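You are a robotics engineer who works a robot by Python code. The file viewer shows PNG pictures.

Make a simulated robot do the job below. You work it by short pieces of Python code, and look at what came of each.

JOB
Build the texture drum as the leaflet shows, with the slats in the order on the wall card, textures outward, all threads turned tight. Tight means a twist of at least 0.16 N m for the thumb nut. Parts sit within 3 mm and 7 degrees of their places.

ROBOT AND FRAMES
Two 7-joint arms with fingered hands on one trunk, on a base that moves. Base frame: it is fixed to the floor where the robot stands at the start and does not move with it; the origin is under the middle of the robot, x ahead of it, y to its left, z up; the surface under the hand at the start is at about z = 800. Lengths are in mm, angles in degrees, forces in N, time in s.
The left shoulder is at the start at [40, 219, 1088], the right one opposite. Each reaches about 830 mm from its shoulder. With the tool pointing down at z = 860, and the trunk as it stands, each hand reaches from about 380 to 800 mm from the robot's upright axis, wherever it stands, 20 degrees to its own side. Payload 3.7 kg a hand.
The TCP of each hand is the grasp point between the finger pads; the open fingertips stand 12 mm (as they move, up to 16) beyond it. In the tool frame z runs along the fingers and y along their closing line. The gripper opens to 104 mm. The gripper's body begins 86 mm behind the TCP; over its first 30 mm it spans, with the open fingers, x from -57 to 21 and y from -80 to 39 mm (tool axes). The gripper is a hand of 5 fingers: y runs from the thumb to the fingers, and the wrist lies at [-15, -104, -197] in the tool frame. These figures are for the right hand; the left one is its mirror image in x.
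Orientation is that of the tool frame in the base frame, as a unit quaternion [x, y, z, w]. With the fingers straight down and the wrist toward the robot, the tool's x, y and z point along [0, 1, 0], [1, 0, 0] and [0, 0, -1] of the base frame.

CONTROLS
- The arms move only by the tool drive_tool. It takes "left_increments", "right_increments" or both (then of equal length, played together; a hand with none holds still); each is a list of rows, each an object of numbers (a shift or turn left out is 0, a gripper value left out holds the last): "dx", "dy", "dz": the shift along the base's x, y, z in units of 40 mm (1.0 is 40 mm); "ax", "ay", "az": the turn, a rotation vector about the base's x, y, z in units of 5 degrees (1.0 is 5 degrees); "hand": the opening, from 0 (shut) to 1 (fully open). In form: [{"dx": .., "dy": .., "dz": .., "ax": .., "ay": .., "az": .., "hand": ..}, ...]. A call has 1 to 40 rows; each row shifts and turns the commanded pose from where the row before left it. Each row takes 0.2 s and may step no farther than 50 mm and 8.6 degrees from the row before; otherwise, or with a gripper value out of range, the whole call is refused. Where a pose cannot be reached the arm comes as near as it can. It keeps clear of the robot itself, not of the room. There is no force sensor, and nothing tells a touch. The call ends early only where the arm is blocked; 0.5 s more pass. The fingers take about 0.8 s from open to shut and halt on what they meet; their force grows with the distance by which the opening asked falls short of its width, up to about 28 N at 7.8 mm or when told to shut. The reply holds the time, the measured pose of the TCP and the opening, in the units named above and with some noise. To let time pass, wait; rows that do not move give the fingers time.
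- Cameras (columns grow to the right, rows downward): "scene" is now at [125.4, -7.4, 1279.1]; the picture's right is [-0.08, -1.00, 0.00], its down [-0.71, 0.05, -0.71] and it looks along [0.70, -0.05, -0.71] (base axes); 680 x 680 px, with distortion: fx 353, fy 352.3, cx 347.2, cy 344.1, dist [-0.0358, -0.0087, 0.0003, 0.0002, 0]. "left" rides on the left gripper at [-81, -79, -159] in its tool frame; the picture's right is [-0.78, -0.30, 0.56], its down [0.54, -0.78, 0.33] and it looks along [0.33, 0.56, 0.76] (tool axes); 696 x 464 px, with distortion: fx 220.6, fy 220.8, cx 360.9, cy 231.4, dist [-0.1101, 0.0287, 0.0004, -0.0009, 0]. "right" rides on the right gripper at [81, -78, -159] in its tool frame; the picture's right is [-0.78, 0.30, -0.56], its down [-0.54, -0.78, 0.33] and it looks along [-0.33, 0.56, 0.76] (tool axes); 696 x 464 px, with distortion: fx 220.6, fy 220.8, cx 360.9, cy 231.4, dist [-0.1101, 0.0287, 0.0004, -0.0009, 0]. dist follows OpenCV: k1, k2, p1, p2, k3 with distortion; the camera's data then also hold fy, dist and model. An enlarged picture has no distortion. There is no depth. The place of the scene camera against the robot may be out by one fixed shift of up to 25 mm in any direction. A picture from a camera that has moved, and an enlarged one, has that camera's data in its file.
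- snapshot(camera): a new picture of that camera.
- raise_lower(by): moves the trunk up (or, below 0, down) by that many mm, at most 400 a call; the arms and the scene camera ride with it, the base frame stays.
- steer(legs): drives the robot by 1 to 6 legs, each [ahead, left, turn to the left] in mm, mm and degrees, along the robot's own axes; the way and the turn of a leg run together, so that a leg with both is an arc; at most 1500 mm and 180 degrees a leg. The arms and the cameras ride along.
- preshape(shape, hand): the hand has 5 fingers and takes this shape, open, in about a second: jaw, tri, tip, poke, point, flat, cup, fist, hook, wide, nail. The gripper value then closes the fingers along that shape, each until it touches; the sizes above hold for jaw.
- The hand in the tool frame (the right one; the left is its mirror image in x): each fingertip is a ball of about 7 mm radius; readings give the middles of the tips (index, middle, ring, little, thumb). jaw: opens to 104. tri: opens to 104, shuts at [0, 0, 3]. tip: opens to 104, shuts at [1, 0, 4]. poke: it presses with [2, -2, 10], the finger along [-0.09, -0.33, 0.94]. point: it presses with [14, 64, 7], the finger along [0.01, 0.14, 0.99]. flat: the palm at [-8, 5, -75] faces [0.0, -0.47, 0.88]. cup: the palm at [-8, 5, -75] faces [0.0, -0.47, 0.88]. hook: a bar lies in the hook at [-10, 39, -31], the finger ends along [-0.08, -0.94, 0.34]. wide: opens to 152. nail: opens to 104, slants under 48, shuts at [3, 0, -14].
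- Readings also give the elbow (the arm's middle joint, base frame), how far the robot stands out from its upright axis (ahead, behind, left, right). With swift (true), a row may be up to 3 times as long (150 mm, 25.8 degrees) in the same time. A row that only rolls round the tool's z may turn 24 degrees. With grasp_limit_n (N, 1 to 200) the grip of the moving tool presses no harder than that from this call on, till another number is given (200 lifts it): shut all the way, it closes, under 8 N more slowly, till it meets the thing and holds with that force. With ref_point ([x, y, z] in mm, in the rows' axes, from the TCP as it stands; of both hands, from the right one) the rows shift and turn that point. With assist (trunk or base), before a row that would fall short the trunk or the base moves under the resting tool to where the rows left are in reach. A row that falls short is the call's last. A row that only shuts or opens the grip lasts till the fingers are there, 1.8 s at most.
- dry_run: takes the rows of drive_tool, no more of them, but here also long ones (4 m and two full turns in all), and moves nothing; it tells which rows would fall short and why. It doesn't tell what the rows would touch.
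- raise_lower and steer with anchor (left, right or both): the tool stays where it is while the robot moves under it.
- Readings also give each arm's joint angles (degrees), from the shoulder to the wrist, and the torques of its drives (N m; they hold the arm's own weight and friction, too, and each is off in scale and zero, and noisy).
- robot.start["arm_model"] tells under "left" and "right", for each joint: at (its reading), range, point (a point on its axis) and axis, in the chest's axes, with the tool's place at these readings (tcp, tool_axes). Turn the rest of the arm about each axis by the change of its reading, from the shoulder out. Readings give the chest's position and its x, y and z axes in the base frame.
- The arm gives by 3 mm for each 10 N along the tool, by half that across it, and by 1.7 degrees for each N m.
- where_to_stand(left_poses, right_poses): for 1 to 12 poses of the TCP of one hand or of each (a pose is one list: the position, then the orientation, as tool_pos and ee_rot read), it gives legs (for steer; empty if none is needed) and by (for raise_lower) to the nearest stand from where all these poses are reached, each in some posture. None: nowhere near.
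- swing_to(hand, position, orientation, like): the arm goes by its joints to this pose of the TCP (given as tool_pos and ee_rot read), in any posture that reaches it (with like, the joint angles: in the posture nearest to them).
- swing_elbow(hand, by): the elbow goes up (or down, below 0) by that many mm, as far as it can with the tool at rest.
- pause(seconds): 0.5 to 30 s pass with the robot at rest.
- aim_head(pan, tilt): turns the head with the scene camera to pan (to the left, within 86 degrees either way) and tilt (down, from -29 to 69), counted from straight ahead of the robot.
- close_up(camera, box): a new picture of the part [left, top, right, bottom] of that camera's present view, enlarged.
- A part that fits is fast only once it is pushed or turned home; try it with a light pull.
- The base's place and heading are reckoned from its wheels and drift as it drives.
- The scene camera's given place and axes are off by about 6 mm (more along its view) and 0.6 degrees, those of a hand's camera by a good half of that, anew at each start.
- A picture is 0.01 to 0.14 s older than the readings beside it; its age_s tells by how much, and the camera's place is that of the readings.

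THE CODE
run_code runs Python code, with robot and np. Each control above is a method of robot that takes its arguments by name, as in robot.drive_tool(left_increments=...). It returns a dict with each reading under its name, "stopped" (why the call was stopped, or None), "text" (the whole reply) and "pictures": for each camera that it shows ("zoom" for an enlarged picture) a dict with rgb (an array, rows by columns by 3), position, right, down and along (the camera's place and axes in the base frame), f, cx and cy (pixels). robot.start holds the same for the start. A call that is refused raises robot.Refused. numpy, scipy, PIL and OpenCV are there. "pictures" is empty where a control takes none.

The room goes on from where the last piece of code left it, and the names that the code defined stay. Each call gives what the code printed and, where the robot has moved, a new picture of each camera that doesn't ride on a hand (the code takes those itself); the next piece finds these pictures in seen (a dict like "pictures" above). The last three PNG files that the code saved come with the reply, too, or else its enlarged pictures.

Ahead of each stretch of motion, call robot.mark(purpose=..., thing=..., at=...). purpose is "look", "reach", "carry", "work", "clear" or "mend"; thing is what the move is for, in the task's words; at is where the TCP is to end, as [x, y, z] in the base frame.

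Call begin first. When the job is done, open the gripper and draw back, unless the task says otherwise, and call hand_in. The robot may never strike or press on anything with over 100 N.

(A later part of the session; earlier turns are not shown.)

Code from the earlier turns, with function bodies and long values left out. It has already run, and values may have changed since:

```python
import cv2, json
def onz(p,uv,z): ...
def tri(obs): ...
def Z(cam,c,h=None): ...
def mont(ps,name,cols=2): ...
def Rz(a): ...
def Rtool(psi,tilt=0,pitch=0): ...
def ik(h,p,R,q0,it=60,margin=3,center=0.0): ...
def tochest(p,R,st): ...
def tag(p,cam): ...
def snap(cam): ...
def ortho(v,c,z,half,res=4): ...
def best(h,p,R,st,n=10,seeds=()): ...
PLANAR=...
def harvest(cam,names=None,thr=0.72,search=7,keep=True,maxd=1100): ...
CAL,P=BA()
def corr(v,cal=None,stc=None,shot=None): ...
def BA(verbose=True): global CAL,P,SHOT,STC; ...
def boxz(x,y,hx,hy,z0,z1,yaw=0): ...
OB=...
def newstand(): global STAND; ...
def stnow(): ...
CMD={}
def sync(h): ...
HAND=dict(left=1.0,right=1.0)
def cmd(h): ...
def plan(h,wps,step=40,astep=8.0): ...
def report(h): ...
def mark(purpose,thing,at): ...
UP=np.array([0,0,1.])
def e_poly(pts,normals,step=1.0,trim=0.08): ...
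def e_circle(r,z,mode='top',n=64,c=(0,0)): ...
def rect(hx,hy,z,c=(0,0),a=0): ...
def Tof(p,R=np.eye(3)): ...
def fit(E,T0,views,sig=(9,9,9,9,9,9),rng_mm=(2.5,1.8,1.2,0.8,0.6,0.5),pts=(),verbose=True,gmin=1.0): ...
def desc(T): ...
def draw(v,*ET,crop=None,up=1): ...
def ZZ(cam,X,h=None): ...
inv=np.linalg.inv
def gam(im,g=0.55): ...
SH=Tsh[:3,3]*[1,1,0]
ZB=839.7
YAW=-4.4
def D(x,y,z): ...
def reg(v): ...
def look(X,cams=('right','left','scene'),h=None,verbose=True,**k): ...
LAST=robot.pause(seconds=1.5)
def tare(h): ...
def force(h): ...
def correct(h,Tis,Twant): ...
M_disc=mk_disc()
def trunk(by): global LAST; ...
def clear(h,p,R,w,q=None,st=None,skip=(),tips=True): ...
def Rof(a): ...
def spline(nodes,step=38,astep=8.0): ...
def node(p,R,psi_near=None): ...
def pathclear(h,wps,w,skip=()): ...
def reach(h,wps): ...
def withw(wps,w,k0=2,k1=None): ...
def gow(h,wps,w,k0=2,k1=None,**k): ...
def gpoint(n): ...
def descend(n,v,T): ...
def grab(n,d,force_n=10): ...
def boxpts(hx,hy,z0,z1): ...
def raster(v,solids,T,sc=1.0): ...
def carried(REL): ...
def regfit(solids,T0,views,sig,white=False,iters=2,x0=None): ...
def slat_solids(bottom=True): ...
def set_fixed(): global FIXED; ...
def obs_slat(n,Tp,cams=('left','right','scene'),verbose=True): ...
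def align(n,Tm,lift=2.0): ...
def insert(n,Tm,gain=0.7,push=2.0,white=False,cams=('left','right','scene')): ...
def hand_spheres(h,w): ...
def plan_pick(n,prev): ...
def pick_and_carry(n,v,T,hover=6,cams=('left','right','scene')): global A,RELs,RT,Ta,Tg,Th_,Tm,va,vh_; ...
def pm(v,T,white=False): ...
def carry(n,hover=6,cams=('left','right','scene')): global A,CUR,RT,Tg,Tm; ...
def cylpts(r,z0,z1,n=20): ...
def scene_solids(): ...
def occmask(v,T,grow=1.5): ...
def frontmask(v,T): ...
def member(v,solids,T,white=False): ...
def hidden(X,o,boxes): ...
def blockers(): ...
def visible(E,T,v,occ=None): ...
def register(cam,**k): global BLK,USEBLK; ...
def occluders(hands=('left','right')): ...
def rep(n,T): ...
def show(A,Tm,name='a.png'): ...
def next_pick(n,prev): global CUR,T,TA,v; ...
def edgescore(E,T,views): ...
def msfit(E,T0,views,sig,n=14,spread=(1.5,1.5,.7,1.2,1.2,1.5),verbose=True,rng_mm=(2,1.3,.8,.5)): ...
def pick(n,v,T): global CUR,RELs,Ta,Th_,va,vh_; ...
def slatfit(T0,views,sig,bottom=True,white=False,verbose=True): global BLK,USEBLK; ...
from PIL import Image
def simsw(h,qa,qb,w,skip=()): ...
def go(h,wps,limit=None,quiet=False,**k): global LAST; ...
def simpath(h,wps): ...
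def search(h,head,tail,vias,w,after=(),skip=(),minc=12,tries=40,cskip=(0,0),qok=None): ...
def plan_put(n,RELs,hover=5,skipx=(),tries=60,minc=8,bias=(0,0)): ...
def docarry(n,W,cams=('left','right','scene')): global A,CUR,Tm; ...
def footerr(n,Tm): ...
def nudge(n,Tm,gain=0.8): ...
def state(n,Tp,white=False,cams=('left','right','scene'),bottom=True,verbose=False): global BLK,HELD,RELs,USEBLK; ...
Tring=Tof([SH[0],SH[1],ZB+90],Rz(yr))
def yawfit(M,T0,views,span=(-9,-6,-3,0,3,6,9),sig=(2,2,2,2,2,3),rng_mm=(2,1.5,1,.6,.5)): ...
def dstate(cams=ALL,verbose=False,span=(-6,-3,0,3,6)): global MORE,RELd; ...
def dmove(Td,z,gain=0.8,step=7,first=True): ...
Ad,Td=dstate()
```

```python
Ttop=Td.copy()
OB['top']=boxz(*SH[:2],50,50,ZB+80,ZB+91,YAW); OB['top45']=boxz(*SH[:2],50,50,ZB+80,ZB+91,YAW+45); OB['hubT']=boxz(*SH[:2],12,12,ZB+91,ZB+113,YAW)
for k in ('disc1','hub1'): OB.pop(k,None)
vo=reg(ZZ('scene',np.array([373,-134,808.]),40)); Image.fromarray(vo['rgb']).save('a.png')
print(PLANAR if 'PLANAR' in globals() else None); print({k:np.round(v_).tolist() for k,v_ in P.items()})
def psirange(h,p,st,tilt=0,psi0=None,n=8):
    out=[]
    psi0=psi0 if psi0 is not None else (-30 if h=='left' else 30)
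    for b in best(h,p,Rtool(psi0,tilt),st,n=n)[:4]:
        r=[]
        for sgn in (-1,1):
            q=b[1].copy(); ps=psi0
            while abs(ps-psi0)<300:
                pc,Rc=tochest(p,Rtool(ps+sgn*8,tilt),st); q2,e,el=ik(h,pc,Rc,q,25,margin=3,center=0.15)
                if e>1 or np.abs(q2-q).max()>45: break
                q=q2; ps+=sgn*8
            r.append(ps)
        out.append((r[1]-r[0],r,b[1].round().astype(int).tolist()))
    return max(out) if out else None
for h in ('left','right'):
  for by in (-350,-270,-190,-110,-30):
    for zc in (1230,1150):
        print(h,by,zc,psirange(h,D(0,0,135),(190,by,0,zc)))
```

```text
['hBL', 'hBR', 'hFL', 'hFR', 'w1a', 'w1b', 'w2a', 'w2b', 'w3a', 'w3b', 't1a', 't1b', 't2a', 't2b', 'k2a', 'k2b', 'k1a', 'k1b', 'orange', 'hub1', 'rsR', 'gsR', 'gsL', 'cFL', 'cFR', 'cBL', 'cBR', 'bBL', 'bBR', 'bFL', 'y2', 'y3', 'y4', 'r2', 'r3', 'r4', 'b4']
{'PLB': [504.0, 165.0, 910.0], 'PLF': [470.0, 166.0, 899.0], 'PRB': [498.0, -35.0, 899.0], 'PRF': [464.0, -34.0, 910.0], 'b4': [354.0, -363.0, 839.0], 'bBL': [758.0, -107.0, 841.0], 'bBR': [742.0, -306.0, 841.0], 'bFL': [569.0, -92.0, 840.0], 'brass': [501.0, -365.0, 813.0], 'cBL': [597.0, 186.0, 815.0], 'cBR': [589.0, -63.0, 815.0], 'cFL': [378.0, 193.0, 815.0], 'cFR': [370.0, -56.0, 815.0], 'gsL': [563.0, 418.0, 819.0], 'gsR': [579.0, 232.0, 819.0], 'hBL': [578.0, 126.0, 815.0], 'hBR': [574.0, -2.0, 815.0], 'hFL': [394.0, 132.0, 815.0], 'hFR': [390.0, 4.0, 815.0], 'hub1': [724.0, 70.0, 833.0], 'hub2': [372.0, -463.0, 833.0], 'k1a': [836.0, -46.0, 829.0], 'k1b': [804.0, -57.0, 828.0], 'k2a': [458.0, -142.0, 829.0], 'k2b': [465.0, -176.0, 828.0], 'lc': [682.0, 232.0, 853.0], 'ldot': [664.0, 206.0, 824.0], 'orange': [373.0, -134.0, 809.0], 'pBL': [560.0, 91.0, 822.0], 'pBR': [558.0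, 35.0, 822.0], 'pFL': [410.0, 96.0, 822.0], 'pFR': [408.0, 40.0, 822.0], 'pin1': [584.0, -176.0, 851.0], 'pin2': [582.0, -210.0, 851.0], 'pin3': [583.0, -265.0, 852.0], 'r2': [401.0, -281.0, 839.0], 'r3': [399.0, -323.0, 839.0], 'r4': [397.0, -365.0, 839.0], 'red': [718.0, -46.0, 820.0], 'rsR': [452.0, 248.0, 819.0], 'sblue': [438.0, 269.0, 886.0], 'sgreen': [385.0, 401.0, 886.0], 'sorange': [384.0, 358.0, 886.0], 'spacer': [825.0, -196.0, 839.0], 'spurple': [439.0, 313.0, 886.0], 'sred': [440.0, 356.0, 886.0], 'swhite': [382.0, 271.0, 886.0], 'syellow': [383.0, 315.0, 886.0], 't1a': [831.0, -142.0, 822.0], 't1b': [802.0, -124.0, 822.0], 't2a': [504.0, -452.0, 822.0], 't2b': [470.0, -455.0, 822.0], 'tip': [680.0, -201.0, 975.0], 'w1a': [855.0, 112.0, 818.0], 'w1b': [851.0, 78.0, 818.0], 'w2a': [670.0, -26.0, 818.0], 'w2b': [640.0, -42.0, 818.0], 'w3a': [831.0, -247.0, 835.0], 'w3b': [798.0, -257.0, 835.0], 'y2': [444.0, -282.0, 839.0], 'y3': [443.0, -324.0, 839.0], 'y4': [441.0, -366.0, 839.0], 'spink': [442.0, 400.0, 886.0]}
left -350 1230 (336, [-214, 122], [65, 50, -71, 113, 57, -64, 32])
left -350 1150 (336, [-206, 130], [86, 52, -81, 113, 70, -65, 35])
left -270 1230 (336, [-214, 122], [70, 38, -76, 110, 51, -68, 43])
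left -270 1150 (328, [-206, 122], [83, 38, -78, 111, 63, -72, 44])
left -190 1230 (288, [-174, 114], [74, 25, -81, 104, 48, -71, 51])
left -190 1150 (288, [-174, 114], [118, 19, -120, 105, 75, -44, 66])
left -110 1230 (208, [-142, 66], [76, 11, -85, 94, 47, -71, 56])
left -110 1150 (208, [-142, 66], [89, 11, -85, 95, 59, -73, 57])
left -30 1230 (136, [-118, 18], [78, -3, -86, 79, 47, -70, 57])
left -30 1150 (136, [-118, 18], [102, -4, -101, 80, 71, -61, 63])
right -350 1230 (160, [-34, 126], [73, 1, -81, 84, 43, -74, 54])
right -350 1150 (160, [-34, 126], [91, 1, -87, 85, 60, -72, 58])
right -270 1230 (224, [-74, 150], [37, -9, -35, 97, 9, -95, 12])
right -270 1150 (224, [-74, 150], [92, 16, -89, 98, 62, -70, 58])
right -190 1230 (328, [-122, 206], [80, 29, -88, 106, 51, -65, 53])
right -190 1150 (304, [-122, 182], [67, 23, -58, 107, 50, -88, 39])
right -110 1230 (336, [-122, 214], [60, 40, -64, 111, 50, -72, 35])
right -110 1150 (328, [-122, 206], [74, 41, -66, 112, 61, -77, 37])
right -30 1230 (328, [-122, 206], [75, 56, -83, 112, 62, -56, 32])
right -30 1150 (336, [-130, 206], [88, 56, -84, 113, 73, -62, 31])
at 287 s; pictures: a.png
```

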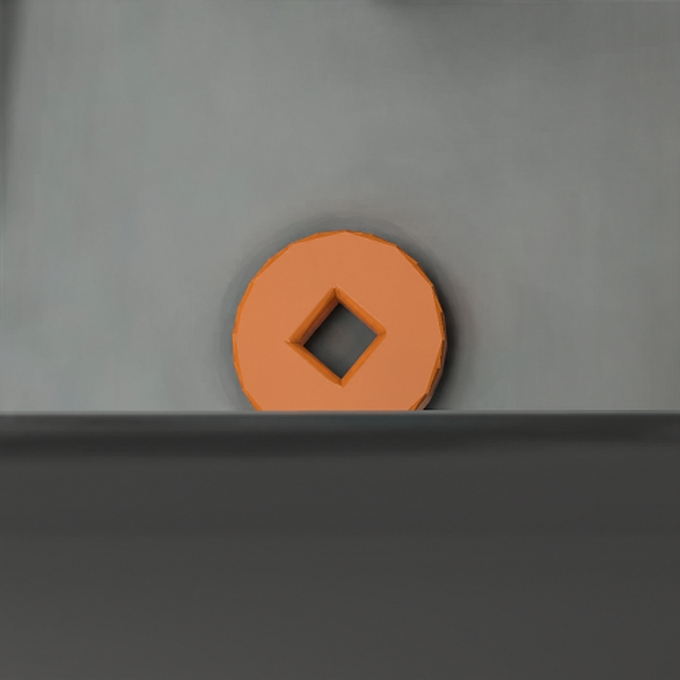

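```python
im=ortho(vo,(373,-134),808.5,25,res=12); (im if isinstance(im,Image.Image) else Image.fromarray(im)).save('a.png')
```

```text
at 287 s; pictures: a.png
```

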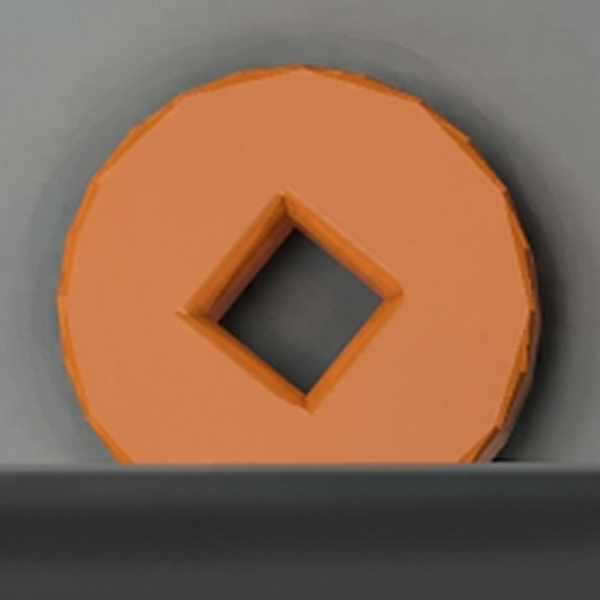

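```python
P['orange']=np.array([372.8,-133.5,808.5]); NUT=np.array([368,760,815.])
for bx in (0,60,120):
  for zc in (1230,):
    st=(bx,313,0,zc)
    for h,p,psis in (('right',np.array([372.8,-133.5,800]),(-30,0,15,45,100)),('left',NUT,(30,0,-30,-60))):
        print(bx,zc,h,[(ps,)+((round(float(b[0][0])),b[0][1].round().astype(int).tolist()) if b else ()) for ps in psis for b in [best(h,p,Rtool(ps),st,n=8)]])
Image.new('RGB',(8,8)).save('a.png')
```

```text
0 1230 right [(-30, 34, [-14, 24, 20, 110, 14, -69, 22]), (0, 40, [-11, 24, 29, 104, 40, -69, -21]), (15, 45, [-16, 39, 21, 99, 59, -61, -29]), (45, 58, [47, 82, -87, 86, -42, 30, 98]), (100, 42, [67, 66, -105, 62, -42, 70, 55])]
0 1230 left [(30, 31, [33, 84, -76, 113, 17, -49, 97]), (0, 37, [35, 88, -79, 107, 26, -21, 65]), (-30, 45, [39, 87, -81, 96, -59, 18, 127]), (-60, 62, [29, 80, -62, 82, -50, 46, 92])]
60 1230 right [(-30, 26, [-20, 12, 32, 118, 16, -69, 8]), (0, 33, [42, 93, -96, 111, -3, -18, 92]), (15, 38, [16, 93, -70, 106, -3, -4, 82]), (45, 49, [-9, 90, -39, 95, -32, 25, 87]), (100, 45, [38, 76, -71, 76, -55, 70, 60])]
60 1230 left [(30, 23, [31, 91, -83, 121, 6, -48, 109]), (0, 30, [43, 95, -96, 114, 1, -19, 88]), (-30, 37, [-29, 40, 30, 104, 74, -66, -48]), (-60, 52, [38, 89, -82, 92, -37, 38, 81])]
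120 1230 right [(-30, 20, [-29, 7, 39, 124, 21, -66, 3]), (0, 27, [-32, 16, 42, 117, 50, -67, -30]), (15, 32, [-27, 17, 45, 112, 58, -75, -48]), (45, 32, [-34, 38, 35, 101, -98, 73, 110]), (100, 54, [43, 85, -87, 86, -48, 61, 55])]
120 1230 left [(30, 17, [31, 97, -94, 127, -8, -48, 121]), (0, 24, [53, 102, -113, 120, -21, -19, 105]), (-30, 35, [3, 102, -68, 109, 48, 13, 20]), (-60, 45, [36, 97, -89, 99, -27, 33, 68])]
at 287 s; pictures: a.png
```

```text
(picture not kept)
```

```python
def reach2(wl,wr):
    rl,_=plan('left',wl); rr,_=plan('right',wr); n=max(len(rl),len(rr)); z=dict(dx=0.)
    return robot.dry_run(left_increments=rl+[z]*(n-len(rl)),right_increments=rr+[z]*(n-len(rr)))['text']
def go2(wl,wr,limit=None):
    global LAST
    rl,pl=plan('left',wl); rr,pr=plan('right',wr); n=max(len(rl),len(rr))
    rl=rl+[dict(dx=0.)]*(n-len(rl)); rr=rr+[dict(dx=0.)]*(n-len(rr)); assert n<=40
    kw=dict(left_increments=rl,right_increments=rr)
    if limit is not None: kw['grasp_limit_n']=limit
    LAST=robot.drive_tool(**kw)
    for h,po in (('left',pl),('right',pr)): CMD[h]=[po[-1][0],po[-1][1]]; HAND[h]=po[-1][2]
    bad=LAST['stopped'] or 'out of reach' in LAST['text']
    if bad: print('STOPPED',LAST['stopped']); print(LAST['text']); sync('left'); sync('right')
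    report('left'); report('right'); return not bad
st=stnow(); S2=np.array([20.,313.]); shf=np.r_[st[0]-S2[0],st[1]-S2[1],0]
pL=np.array([368,760,965.])+shf; pR=np.array([372.8,-133.5,915.])+shf
n0=node(*cmd('left'),0); wl=spline([n0,n0+[0,0,45,0,0,0],n0+[-8,10,85,0,0,0],np.r_[580,60,1005,-10,-5,0],np.r_[pL,-20,0,0]])
m0=node(*cmd('right'),48); wr=spline([m0,np.r_[pR,12,0,0]],step=22)
print(pL,pR,len(wl),len(wr),pathclear('left',wl,44),pathclear('right',wr,48),simpath('left',wl),simpath('right',wr))
t=reach2(wl,wr); print(t)
if t.count('every')>=1 and 'short' not in t:
    mark('clear','top disc',cmd('left')[0]+[0,0,80]); go('left',[dict(w=44,n=3)],limit=200,quiet=True)
    mark('reach','orange washer and thumb nut',pL); go2(wl,wr)
    Ar=look(D(0,0,90),('scene',)); BLK=blockers(); Ttop=fit(M_disc,Ttop,Ar,sig=(1,1,1.5,.5,.5,2),rng_mm=(1.5,1,.6,.5)); print((inv(Tring)@Ttop)[:3,3])
    mont([draw(dict(Ar[0],occ=None),up=1)],'a.png',1)
```

```text
[540.6 258.3 965. ] [ 545.4 -635.2  915. ] 15 12 (18.2, 'thread', 1, 0) (52.4, 'plugs', 0, 6) (array([ 111. ,  108.5, -119. ,  116.2,   88.3,  -48.7,  -13.5]), np.float64(0.04147233882530845)) (array([  76.1,  102.1, -102.5,  115.3,   77.4,  -28.4,    5.5]), np.float64(0.007094698451762732))
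every row is in reach
left fingertips at the last pose, as now bent (base frame): [[558.0, 244.0, 960.0], [543.0, 262.0, 1023.0], [547.0, 278.0, 1029.0], [549.0, 290.0, 1034.0], [524.0, 256.0, 961.0]]
right fingertips at the last pose, as now bent (base frame): [[575.0, -631.0, 912.0], [545.0, -647.0, 963.0], [545.0, -663.0, 972.0], [546.0, -674.0, 978.0], [517.0, -643.0, 913.0]]
left at [538.6 257.7 964.7] psi,tilt,pitch [-20.1   0.   -0.2] off cmd [-2.  -0.5 -0.3] [-0.  -0.2 -0.1] w 42.2 tips [0.3, 28.3, 3.6] [0.0, -30.2, 2.8] q [111.6, 108.6, -119.2, 116.3, 88.3, -49.0, -13.7] z 1229.5
right at [ 544.5 -633.4  915.4] psi,tilt,pitch [12.  -0.  -0.2] off cmd [-0.9  1.9  0.4] [ 0.  -0.2 -0. ] w 43.7 tips [0.6, 29.1, 4.0] [-0.6, -29.2, 3.6] q [74.1, 101.7, -100.7, 115.8, 75.8, -28.0, 7.6] z 1229.5
reg scene 6 shift at target [-0.6 -0.4 -0.9] rot [-0.   0.2 -0. ]
fit p [ 679.2 -201.1  931.6] yaw -5.3 lean x 0.1 y 0.1 sd [0.3 0.  0.3 0.1 0.1 0.1] [(443, 0.14)]
[-1.4 -0.4  1.9]
at 293 s; pictures: scene, a.png
```

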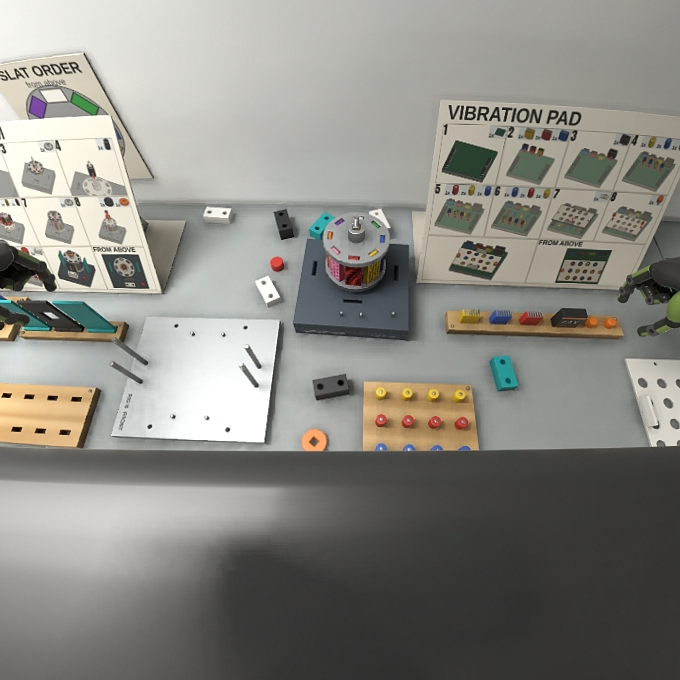

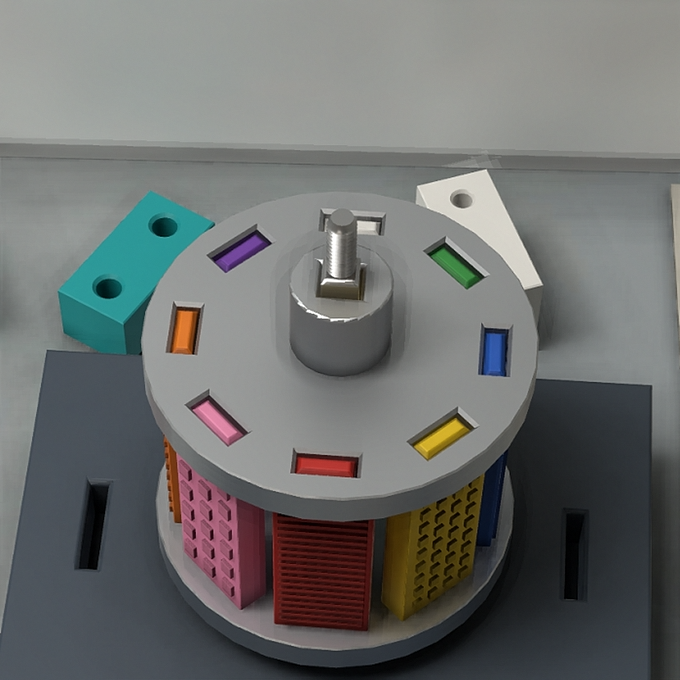

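```python
mark('look','thumb nut',cmd('left')[0])
LAST=robot.aim_head(pan=55,tilt=50)
Image.new('RGB',(8,8)).save('a.png')
```

```text
at 295 s; pictures: scene, a.png
```

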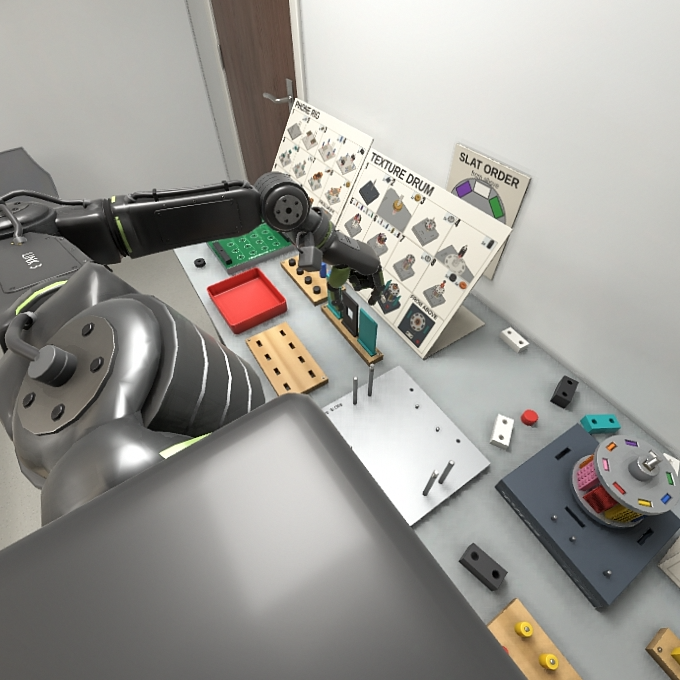

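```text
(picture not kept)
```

```python
s=snap('scene'); sc=corr(s)
for uv in ((25,150),(50,190),(5,150),(200,262),(30,420)):
    print(uv,[onz(sc,uv,z).round() for z in (0,450,810)])
z1=tag(Z('scene',(200,262),56),'scene'); z2=tag(Z('scene',(70,190),70),'scene')
mont([Image.fromarray(z1['rgb']),Image.fromarray(z2['rgb'])],'a.png',2); print(LAST['stands out'])
```

```text
(25, 150) [array([-359., 5173.,    0.]), array([-159., 3474.,  450.]), array([   2., 2115.,  810.])]
(50, 190) [array([-194., 3833.,    0.]), array([ -47., 2565.,  450.]), array([  71., 1551.,  810.])]
(5, 150) [array([-568., 5387.,    0.]), array([-300., 3620.,  450.]), array([ -86., 2205.,  810.])]
(200, 262) [array([ 550., 1982.,    0.]), array([ 458., 1309.,  450.]), array([385., 771., 810.])]
(30, 420) [array([-508., 1317.,    0.]), array([-259.,  858.,  450.]), array([-61., 491., 810.])]
Traceback (most recent call last):
  File "code157", line 5, in <module>
    mont([Image.fromarray(z1['rgb']),Image.fromarray(z2['rgb'])],'a.png',2); print(LAST['stands out'])
    ~~~~^^^^^^^^^^^^^^^^^^^^^^^^^^^^^^^^^^^^^^^^^^^^^^^^^^^^^^^^^^^^^^^^^^^
  File "code9", line 12, in mont
    h=max(i.shape[0] for i in ims); w=max(i.shape[1] for i in ims)
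  File "code9", line 12, in <genexpr>
    h=max(i.shape[0] for i in ims); w=max(i.shape[1] for i in ims)
          ^^^^^^^
AttributeError: 'Image' object has no attribute 'shape'. Did you mean: 'save'?
at 295 s; pictures: 2070_zoom.png, 2071_zoom.png
```

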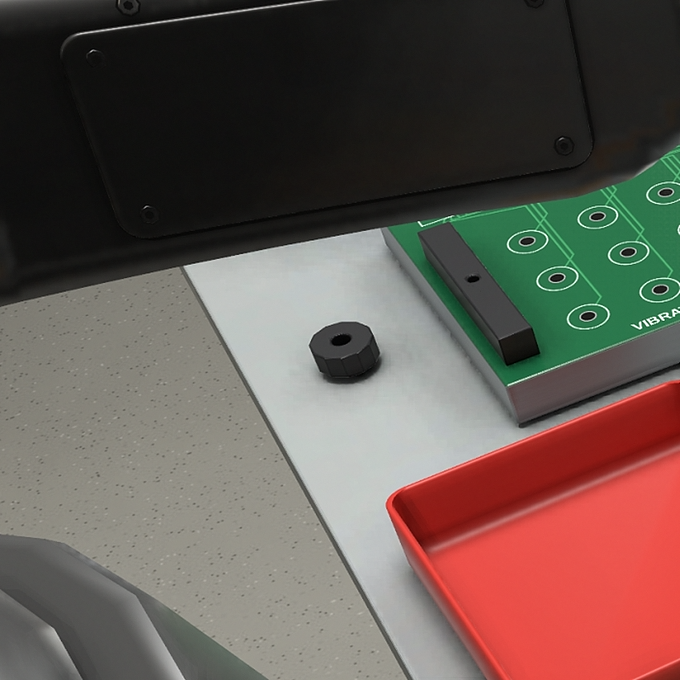

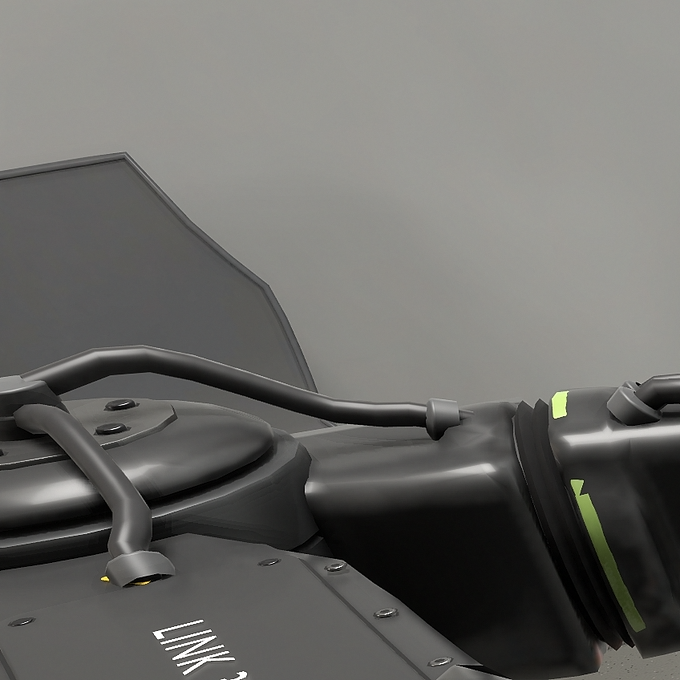

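```python
import os,glob,json
fs=sorted(glob.glob('*.png'),key=os.path.getmtime); print(len(fs),[f for f in fs if 'zoom' not in f][:60])
print([f for f in os.listdir('.') if not f.endswith('.png')][:30])
Image.new('RGB',(8,8)).save('a.png')
```

```text
3 ['c.png', 'b.png', 'a.png']
['now.json', '.link', '.new', '.mark', '.shown', 'printed.txt', 'pics']
at 295 s; pictures: a.png
```

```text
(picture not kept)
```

```python
fs=sorted(glob.glob('pics/*scene*.png')); print(len(fs),fs[:14])
ims=[np.array(Image.open(f).convert('RGB').resize((340,340))) for f in fs[:16]]
mont(ims,'a.png',4)
```

```text
236 ['pics/000_scene.png', 'pics/001_scene.png', 'pics/017_scene.png', 'pics/020_scene.png', 'pics/035_scene.png', 'pics/046_scene.png', 'pics/049_scene.png', 'pics/052_scene.png', 'pics/081_scene.png', 'pics/082_scene.png', 'pics/083_scene.png', 'pics/085_scene.png', 'pics/091_scene.png', 'pics/098_scene.png']
at 295 s; pictures: a.png
```

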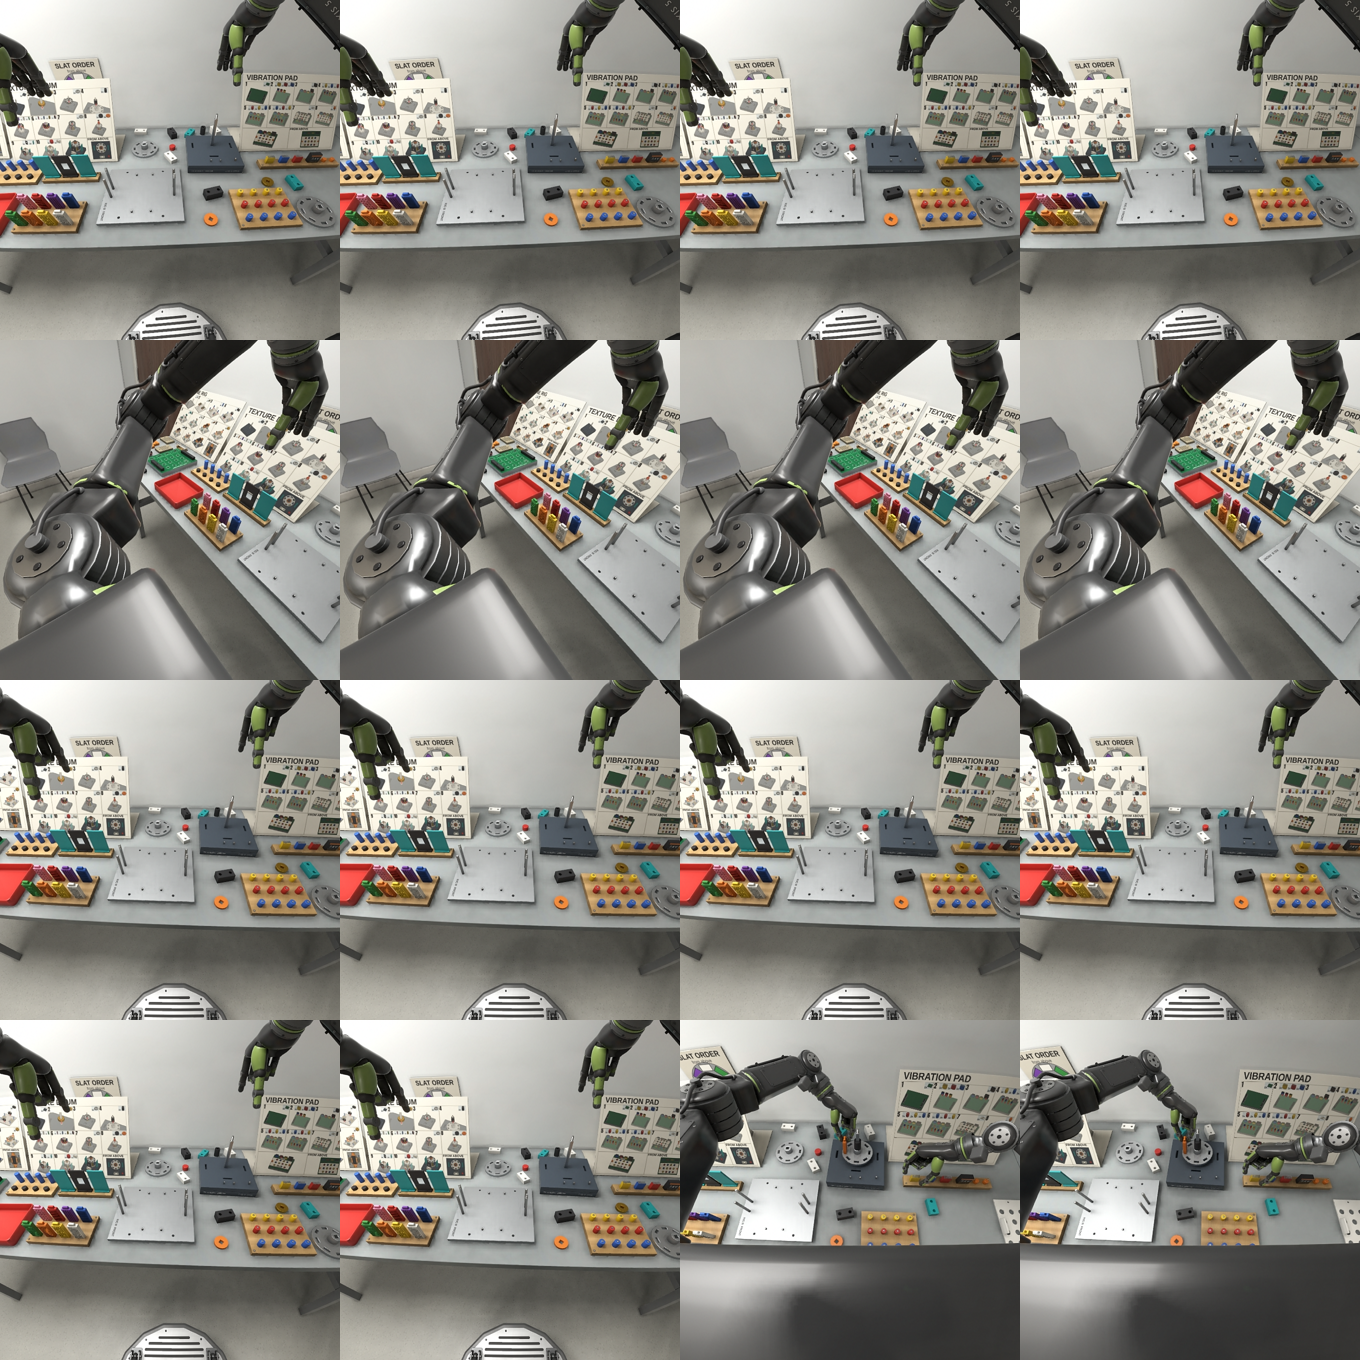

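```python
def stepto(x,y):
    global LAST
    st=stnow(); rel_={h:(CMD[h][0]-np.r_[LAST['robot x, y, heading'][:2],0],CMD[h][1],LAST['robot x, y, heading'][2]) for h in CMD}
    d=Rz(-st[2])@[x-st[0],y-st[1],0]
    LAST=robot.steer(legs=[[float(d[0]),float(d[1]),0.]]); print(LAST['stopped'],LAST['robot x, y, heading'])
    newstand(); sync('left'); sync('right')
for k in ('hub1',): 
    if k in PLANAR: PLANAR.remove(k)
mark('reach','orange washer and thumb nut',[368,760,965])
stepto(20,313)
g=harvest('scene',search=16); g2=harvest('right',search=16); BA(); print(stnow()); report('left'); report('right')
Image.new('RGB',(8,8)).save('a.png')
```

```text
None [16.4, 327.6, -0.2]
scene 2 median shift [-4.   8.4] spread [0.6 0.3]
right 21 median shift [-6.1  8.9] spread [0.3 0.3]
BA rms 0.59 shot rms [0.1 0.2 0.2 0.  0.  0. ] tip [ 680.3 -200.8  974.9] sd [0.7 0.7 0.9]
{'scene': array([  4.2,   3.2,  -1.5,   0.1,  -0.2,   0.1,  -3.4,   4. , -13.2]), 'left': array([ 2.9, -2.6, -0.9,  0.2, -0.2,  0.2]), 'right': array([ 2.7, -2.5, -4.1,  0.1,  0.3,  0.1])} [ 3.6 -3.7 -0. ] sd [0.7 0.6 0.7 0.1 0.1 0.1 0.4 0.6 0.6 0.  0.  0.1]
(np.float64(20.01263952734136), np.float64(323.93968727381076), np.float64(-0.232951387021336), 1228.9)
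left at [370.9 767.8 964.3] psi,tilt,pitch [-20.2   0.   -0.2] off cmd [0. 0. 0.] [0. 0. 0.] w 42.2 tips [0.3, 28.3, 3.6] [0.0, -30.2, 2.8] q [111.6, 108.5, -119.3, 116.1, 88.4, -48.9, -13.7] z 1228.9
right at [ 375.6 -122.2  916.3] psi,tilt,pitch [11.7  0.1 -0.1] off cmd [0. 0. 0.] [0. 0. 0.] w 43.7 tips [0.6, 29.1, 4.0] [-0.6, -29.2, 3.6] q [74.0, 101.7, -100.5, 115.7, 76.5, -28.1, 7.1] z 1228.9
at 298 s; pictures: scene, a.png
```

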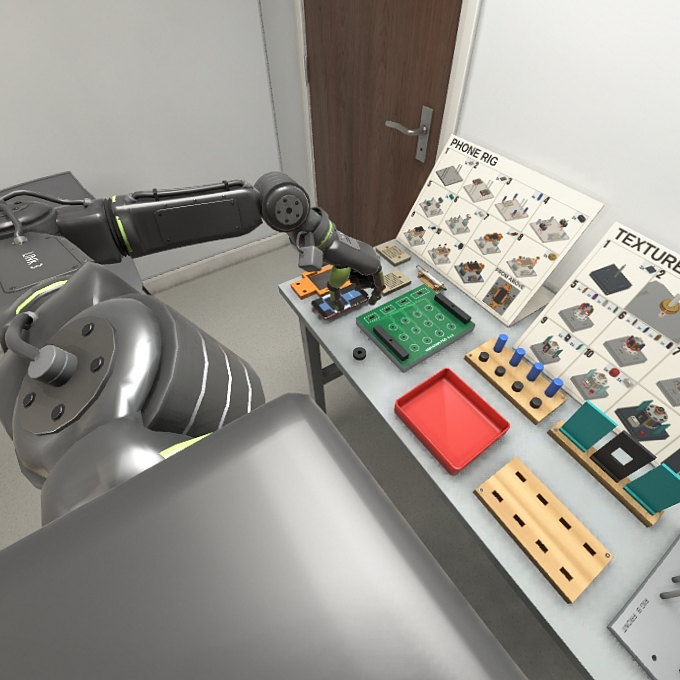

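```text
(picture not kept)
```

```python
vn=ZZ('scene',np.array([378,762,812.]),56); vl=ZZ('left',np.array([378,762,812.]),58); vr=ZZ('right',P['orange'],58)
zz=tag(Z('scene',(520,375),56),'scene'); z3=tag(Z('scene',(623,390),56),'scene')
mont([gam(vn['rgb'],.7),gam(vl['rgb'],.7),vr['rgb'],zz['rgb']],'a.png',2)
```

```text
at 298 s; pictures: a.png
```

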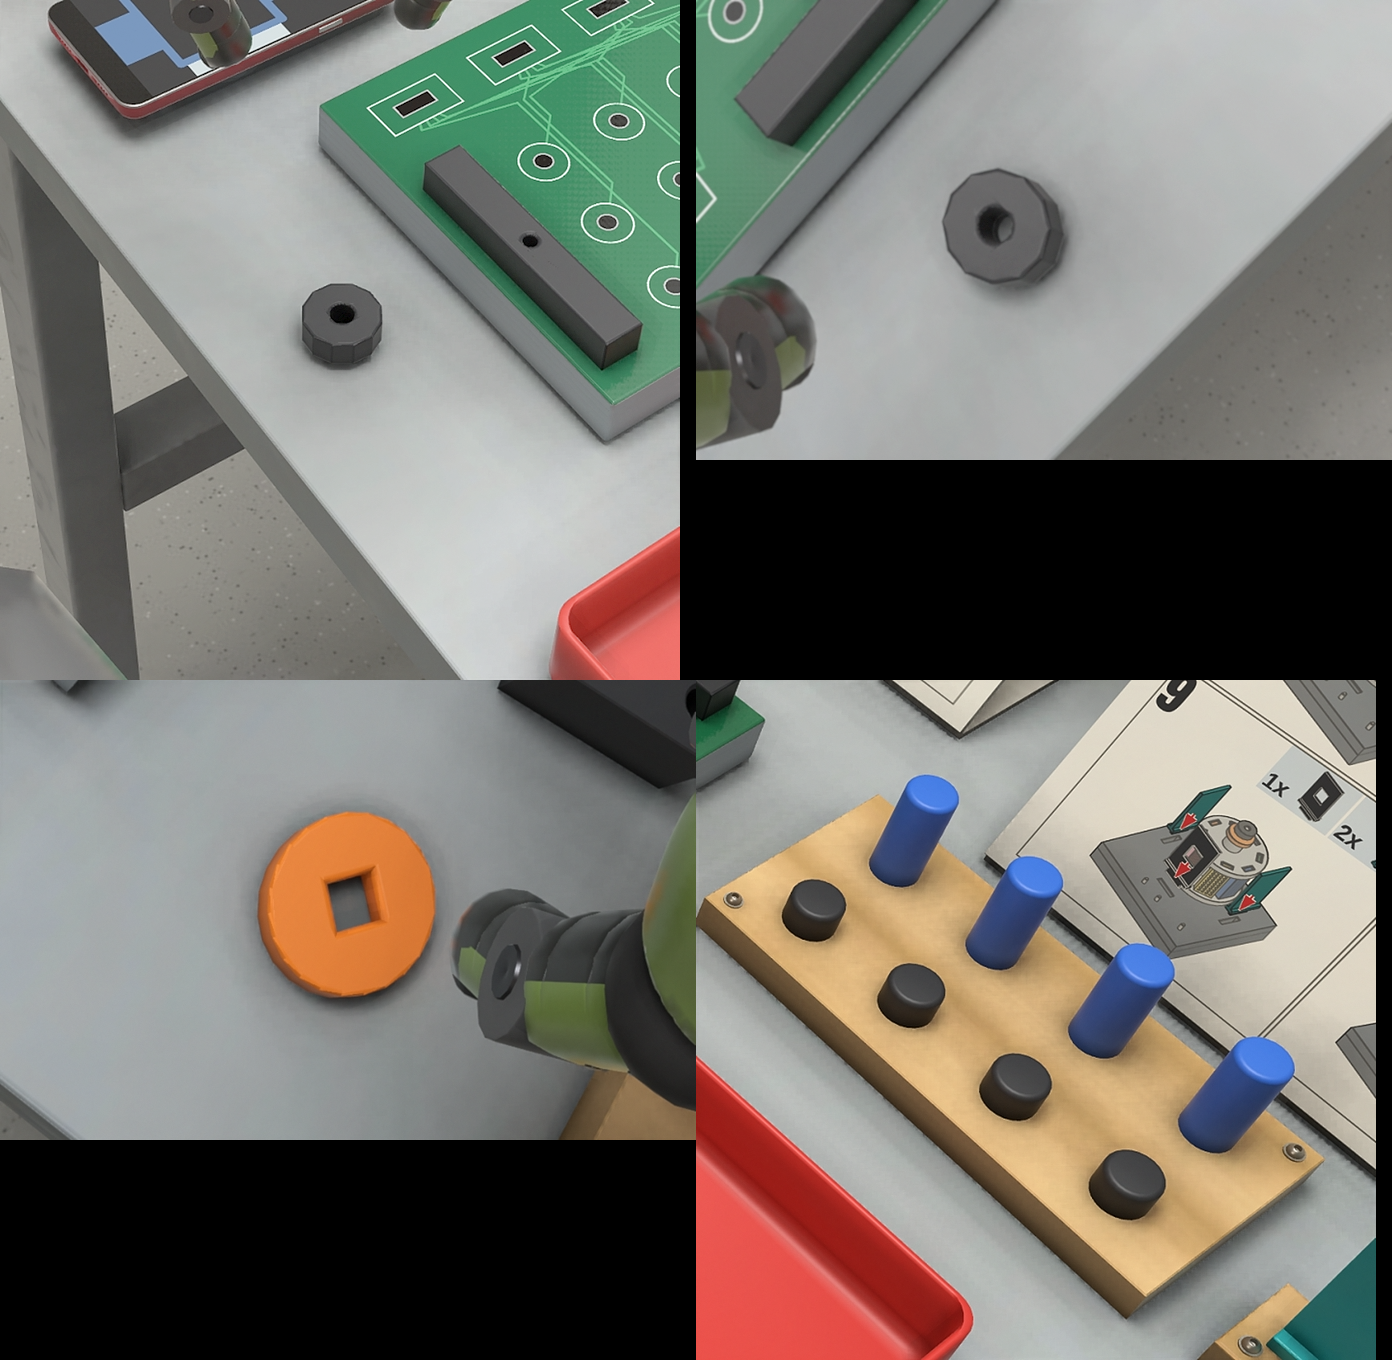

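```python
r=tri([(corr(vn),(342,313.5)),(corr(vl),(995.5-696,225))]); print(r)
s=snap('scene')
za=tag(Z('scene',(590,385),56),'scene'); zb=tag(Z('scene',(623,420),56),'scene')
mont([cv2.resize(gam(vn['rgb'],.55)[255:395,272:412],None,fx=4.8,fy=4.8,interpolation=cv2.INTER_CUBIC),cv2.resize(gam(vl['rgb'],.6)[150:310,228:388],None,fx=4.2,fy=4.2,interpolation=cv2.INTER_CUBIC),za['rgb'],zb['rgb']],'a.png',2)
```

```text
(array([383.4, 768.7, 815.4]), array([0.6, 0.6]))
at 298 s; pictures: a.png
```

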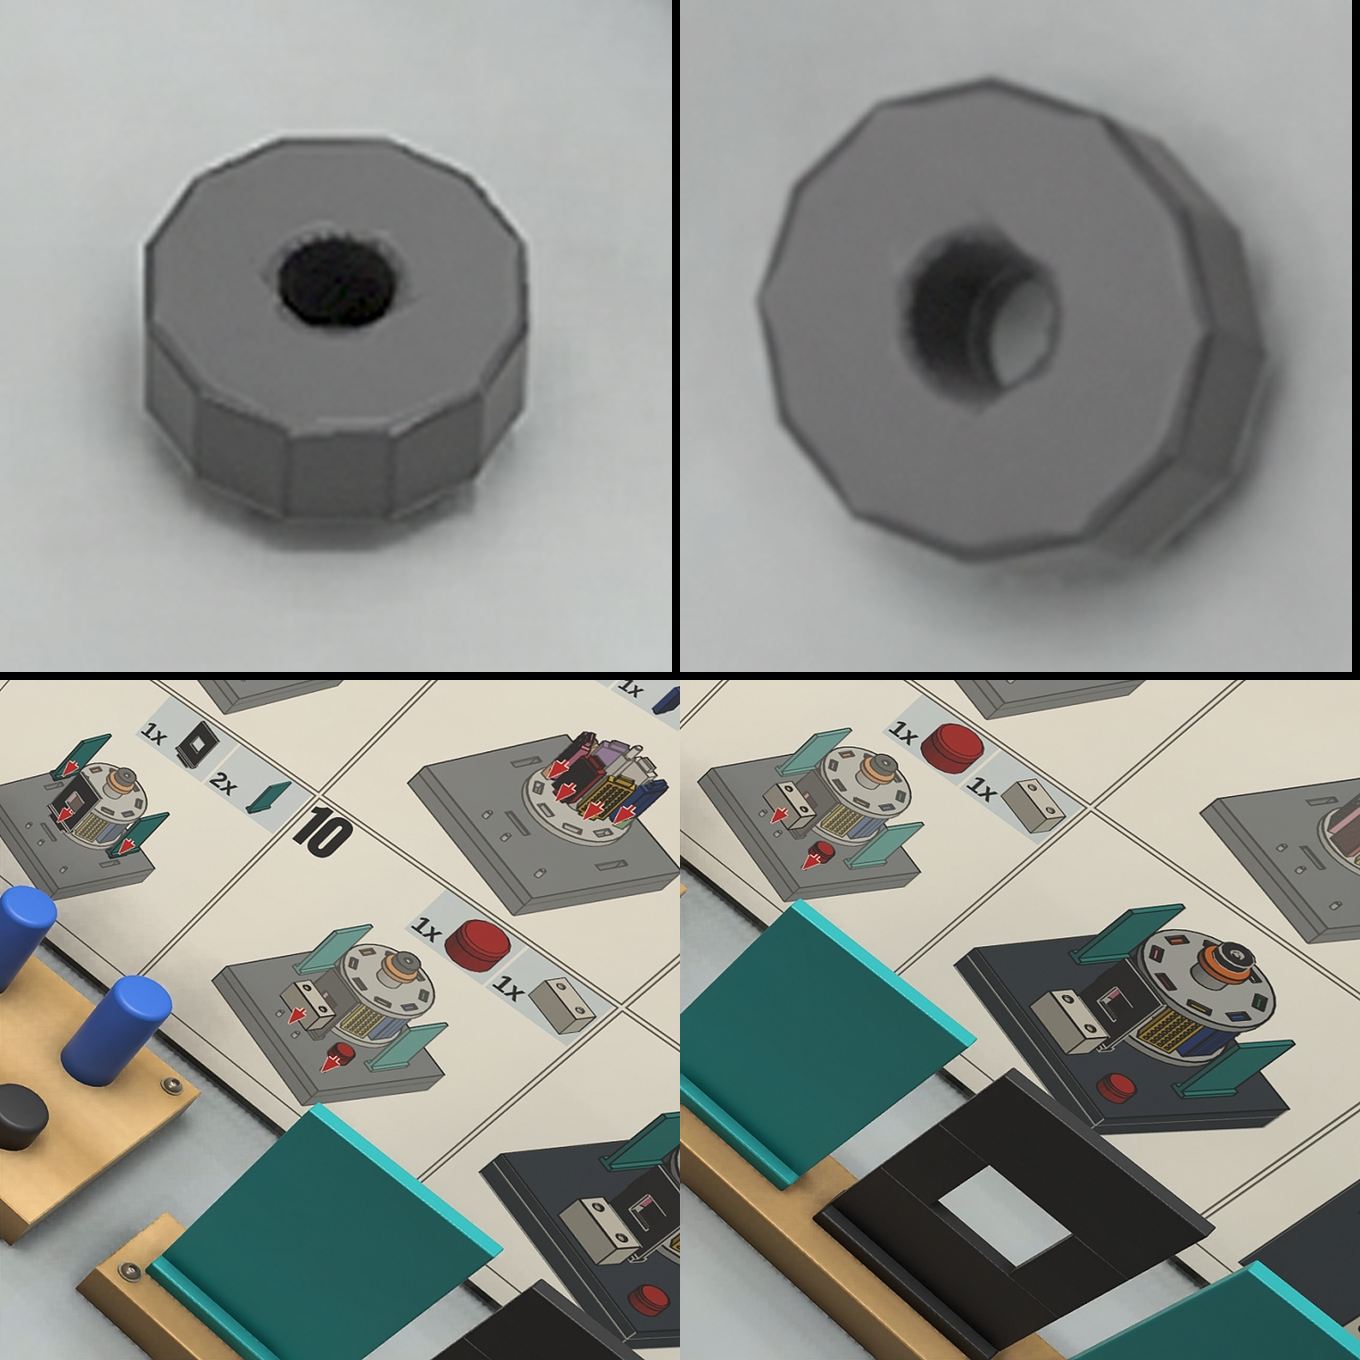

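```python
def mk_nut(af=15,h=10.5,rh=4.3):
    R_=af/np.cos(np.radians(15)); A_=np.radians(15+30*np.arange(12)); pts=lambda z:[np.array([R_*np.cos(a),R_*np.sin(a),z]) for a in A_]
    nr=[np.array([np.cos(a+np.radians(15)),np.sin(a+np.radians(15)),0]) for a in A_]
    return e_poly(pts(-.3),[[-x] for x in nr],1.0)+e_poly(pts(-h),[[x] for x in nr],1.0)+e_circle(rh,0,'top',20)
T0=Tof([383.4,768.7,815.4]); res=[]
for af in (14.2,14.6,15.0,15.4):
  for h in (9,10,11,12):
    M=mk_nut(af,h); T=yawfit(M,T0,[vn,vl],span=(0,10,20),sig=(2,2,1.5,.3,.3,8),rng_mm=(1.5,1,.6,.4)); res.append((edgescore(np.array(M),T,[corr(vn),corr(vl)]),af,h,T))
res.sort(key=lambda r:-r[0])
for r in res[:4]: print(round(r[0]),r[1],r[2],desc(r[3]))
_,af,hn,Tn=res[0]; M_nut=mk_nut(af,hn)
def mk_ow(R=20,h=7,hh=6.7): return e_circle(R-.2,-.3,'far',64)+e_circle(R,-h+.3,'near',64)+e_poly(rect(hh,hh,0),[UP],1)+e_poly(rect(5.35,5.35,-h+1.3),[[np.array(x,float)] for x in ([0,-1,0],[1,0,0],[0,1,0],[-1,0,0])],1)[:0]
res=[]
for R_ in (19.6,20,20.4):
  for h in (5,6,7,8,9):
    M=mk_ow(R_,h); T=fit(M,Tof([372.8,-133.5,801.5+h],Rz(-39.1)),[vr,vo],sig=(2,2,.7,.2,.2,3),rng_mm=(2,1.5,1,.6,.4),verbose=False); res.append((edgescore(np.array(M),T,[corr(vr),corr(vo)]),R_,h,T))
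res.sort(key=lambda r:-r[0])
for r in res[:4]: print(round(r[0]),r[1],r[2],desc(r[3]))
_,Rw,hw,Tow=res[0]; M_ow=mk_ow(Rw,hw)
mont([draw(dict(vn,rgb=gam(vn['rgb'],.6)),(M_nut,Tn),crop=(Tn[:3,3],70),up=3),draw(dict(vl,rgb=gam(vl['rgb'],.6)),(M_nut,Tn),crop=(Tn[:3,3],90),up=2.3),draw(vr,(M_ow,Tow),crop=(Tow[:3,3],110),up=2)],'a.png',3)
```

```text
199 15.0 10 p [383.2 768.5 814.4] yaw 12.7 lean x -0.0 y -0.1
197 15.0 9 p [382.4 768.3 816.2] yaw -3.1 lean x 0.0 y 0.1
186 15.4 9 p [383.7 769.  813.2] yaw 8.8 lean x -0.0 y -0.1
186 15.0 11 p [383.4 768.2 815. ] yaw 23.0 lean x 0.0 y 0.0
199 20 6 p [ 372.7 -133.6  808.7] yaw -38.2 lean x -0.1 y 0.1
198 20 5 p [ 372.7 -133.7  808.6] yaw -38.3 lean x -0.1 y 0.0
198 20.4 7 p [ 372.6 -133.7  808.2] yaw -38.6 lean x 0.1 y 0.0
198 20 7 p [ 372.7 -133.6  808.9] yaw -38.2 lean x -0.0 y 0.0
at 298 s; pictures: a.png
```

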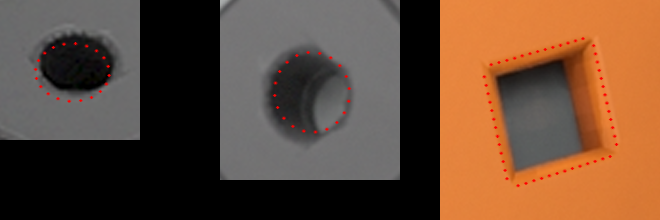

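```python
V=[(990,77),(1105,117),(1190,213),(1213,335),(1175,455),(1087,540),(972,562),(855,518),(778,420),(757,300),(795,187),(878,103)]
X=np.array([onz(corr(vl),(228+(x-680+.5)/4.2-.5,150+(y+.5)/4.2-.5),815.0) for x,y in V]); c=X.mean(0); d=X-c; a=np.degrees(np.arctan2(d[:,1],d[:,0]))
ya=np.degrees(np.angle(np.exp(12j*np.radians(a-15)).mean()))/12
print(c,np.linalg.norm(d,axis=1),ya)
M_nut=mk_nut(14.8,10); Tn=fit(M_nut,Tof(c,Rz(ya)),[vl],sig=(1,1,.3,.2,.2,1),rng_mm=(.8,.6,.4))
mont([draw(dict(vn,rgb=gam(vn['rgb'],.6)),(M_nut,Tn),crop=(Tn[:3,3],200),up=3),draw(dict(vl,rgb=gam(vl['rgb'],.6)),(M_nut,Tn),crop=(Tn[:3,3],200),up=2.3),draw(vr,(M_ow,Tow),crop=(Tow[:3,3],220),up=2)],'a.png',3)
```

```text
[383. 769. 815.] [14.4 14.2 14.4 14.3 14.2 14.3 14.2 14.3 14.4 14.4 14.3 14.4] -5.0789184509940775
fit p [382.6 768.4 814.9] yaw -4.9 lean x -0.0 y -0.0 sd [0.1 0.1 0.3 0.2 0.2 0.8] [(75, 0.22)]
at 298 s; pictures: a.png
```

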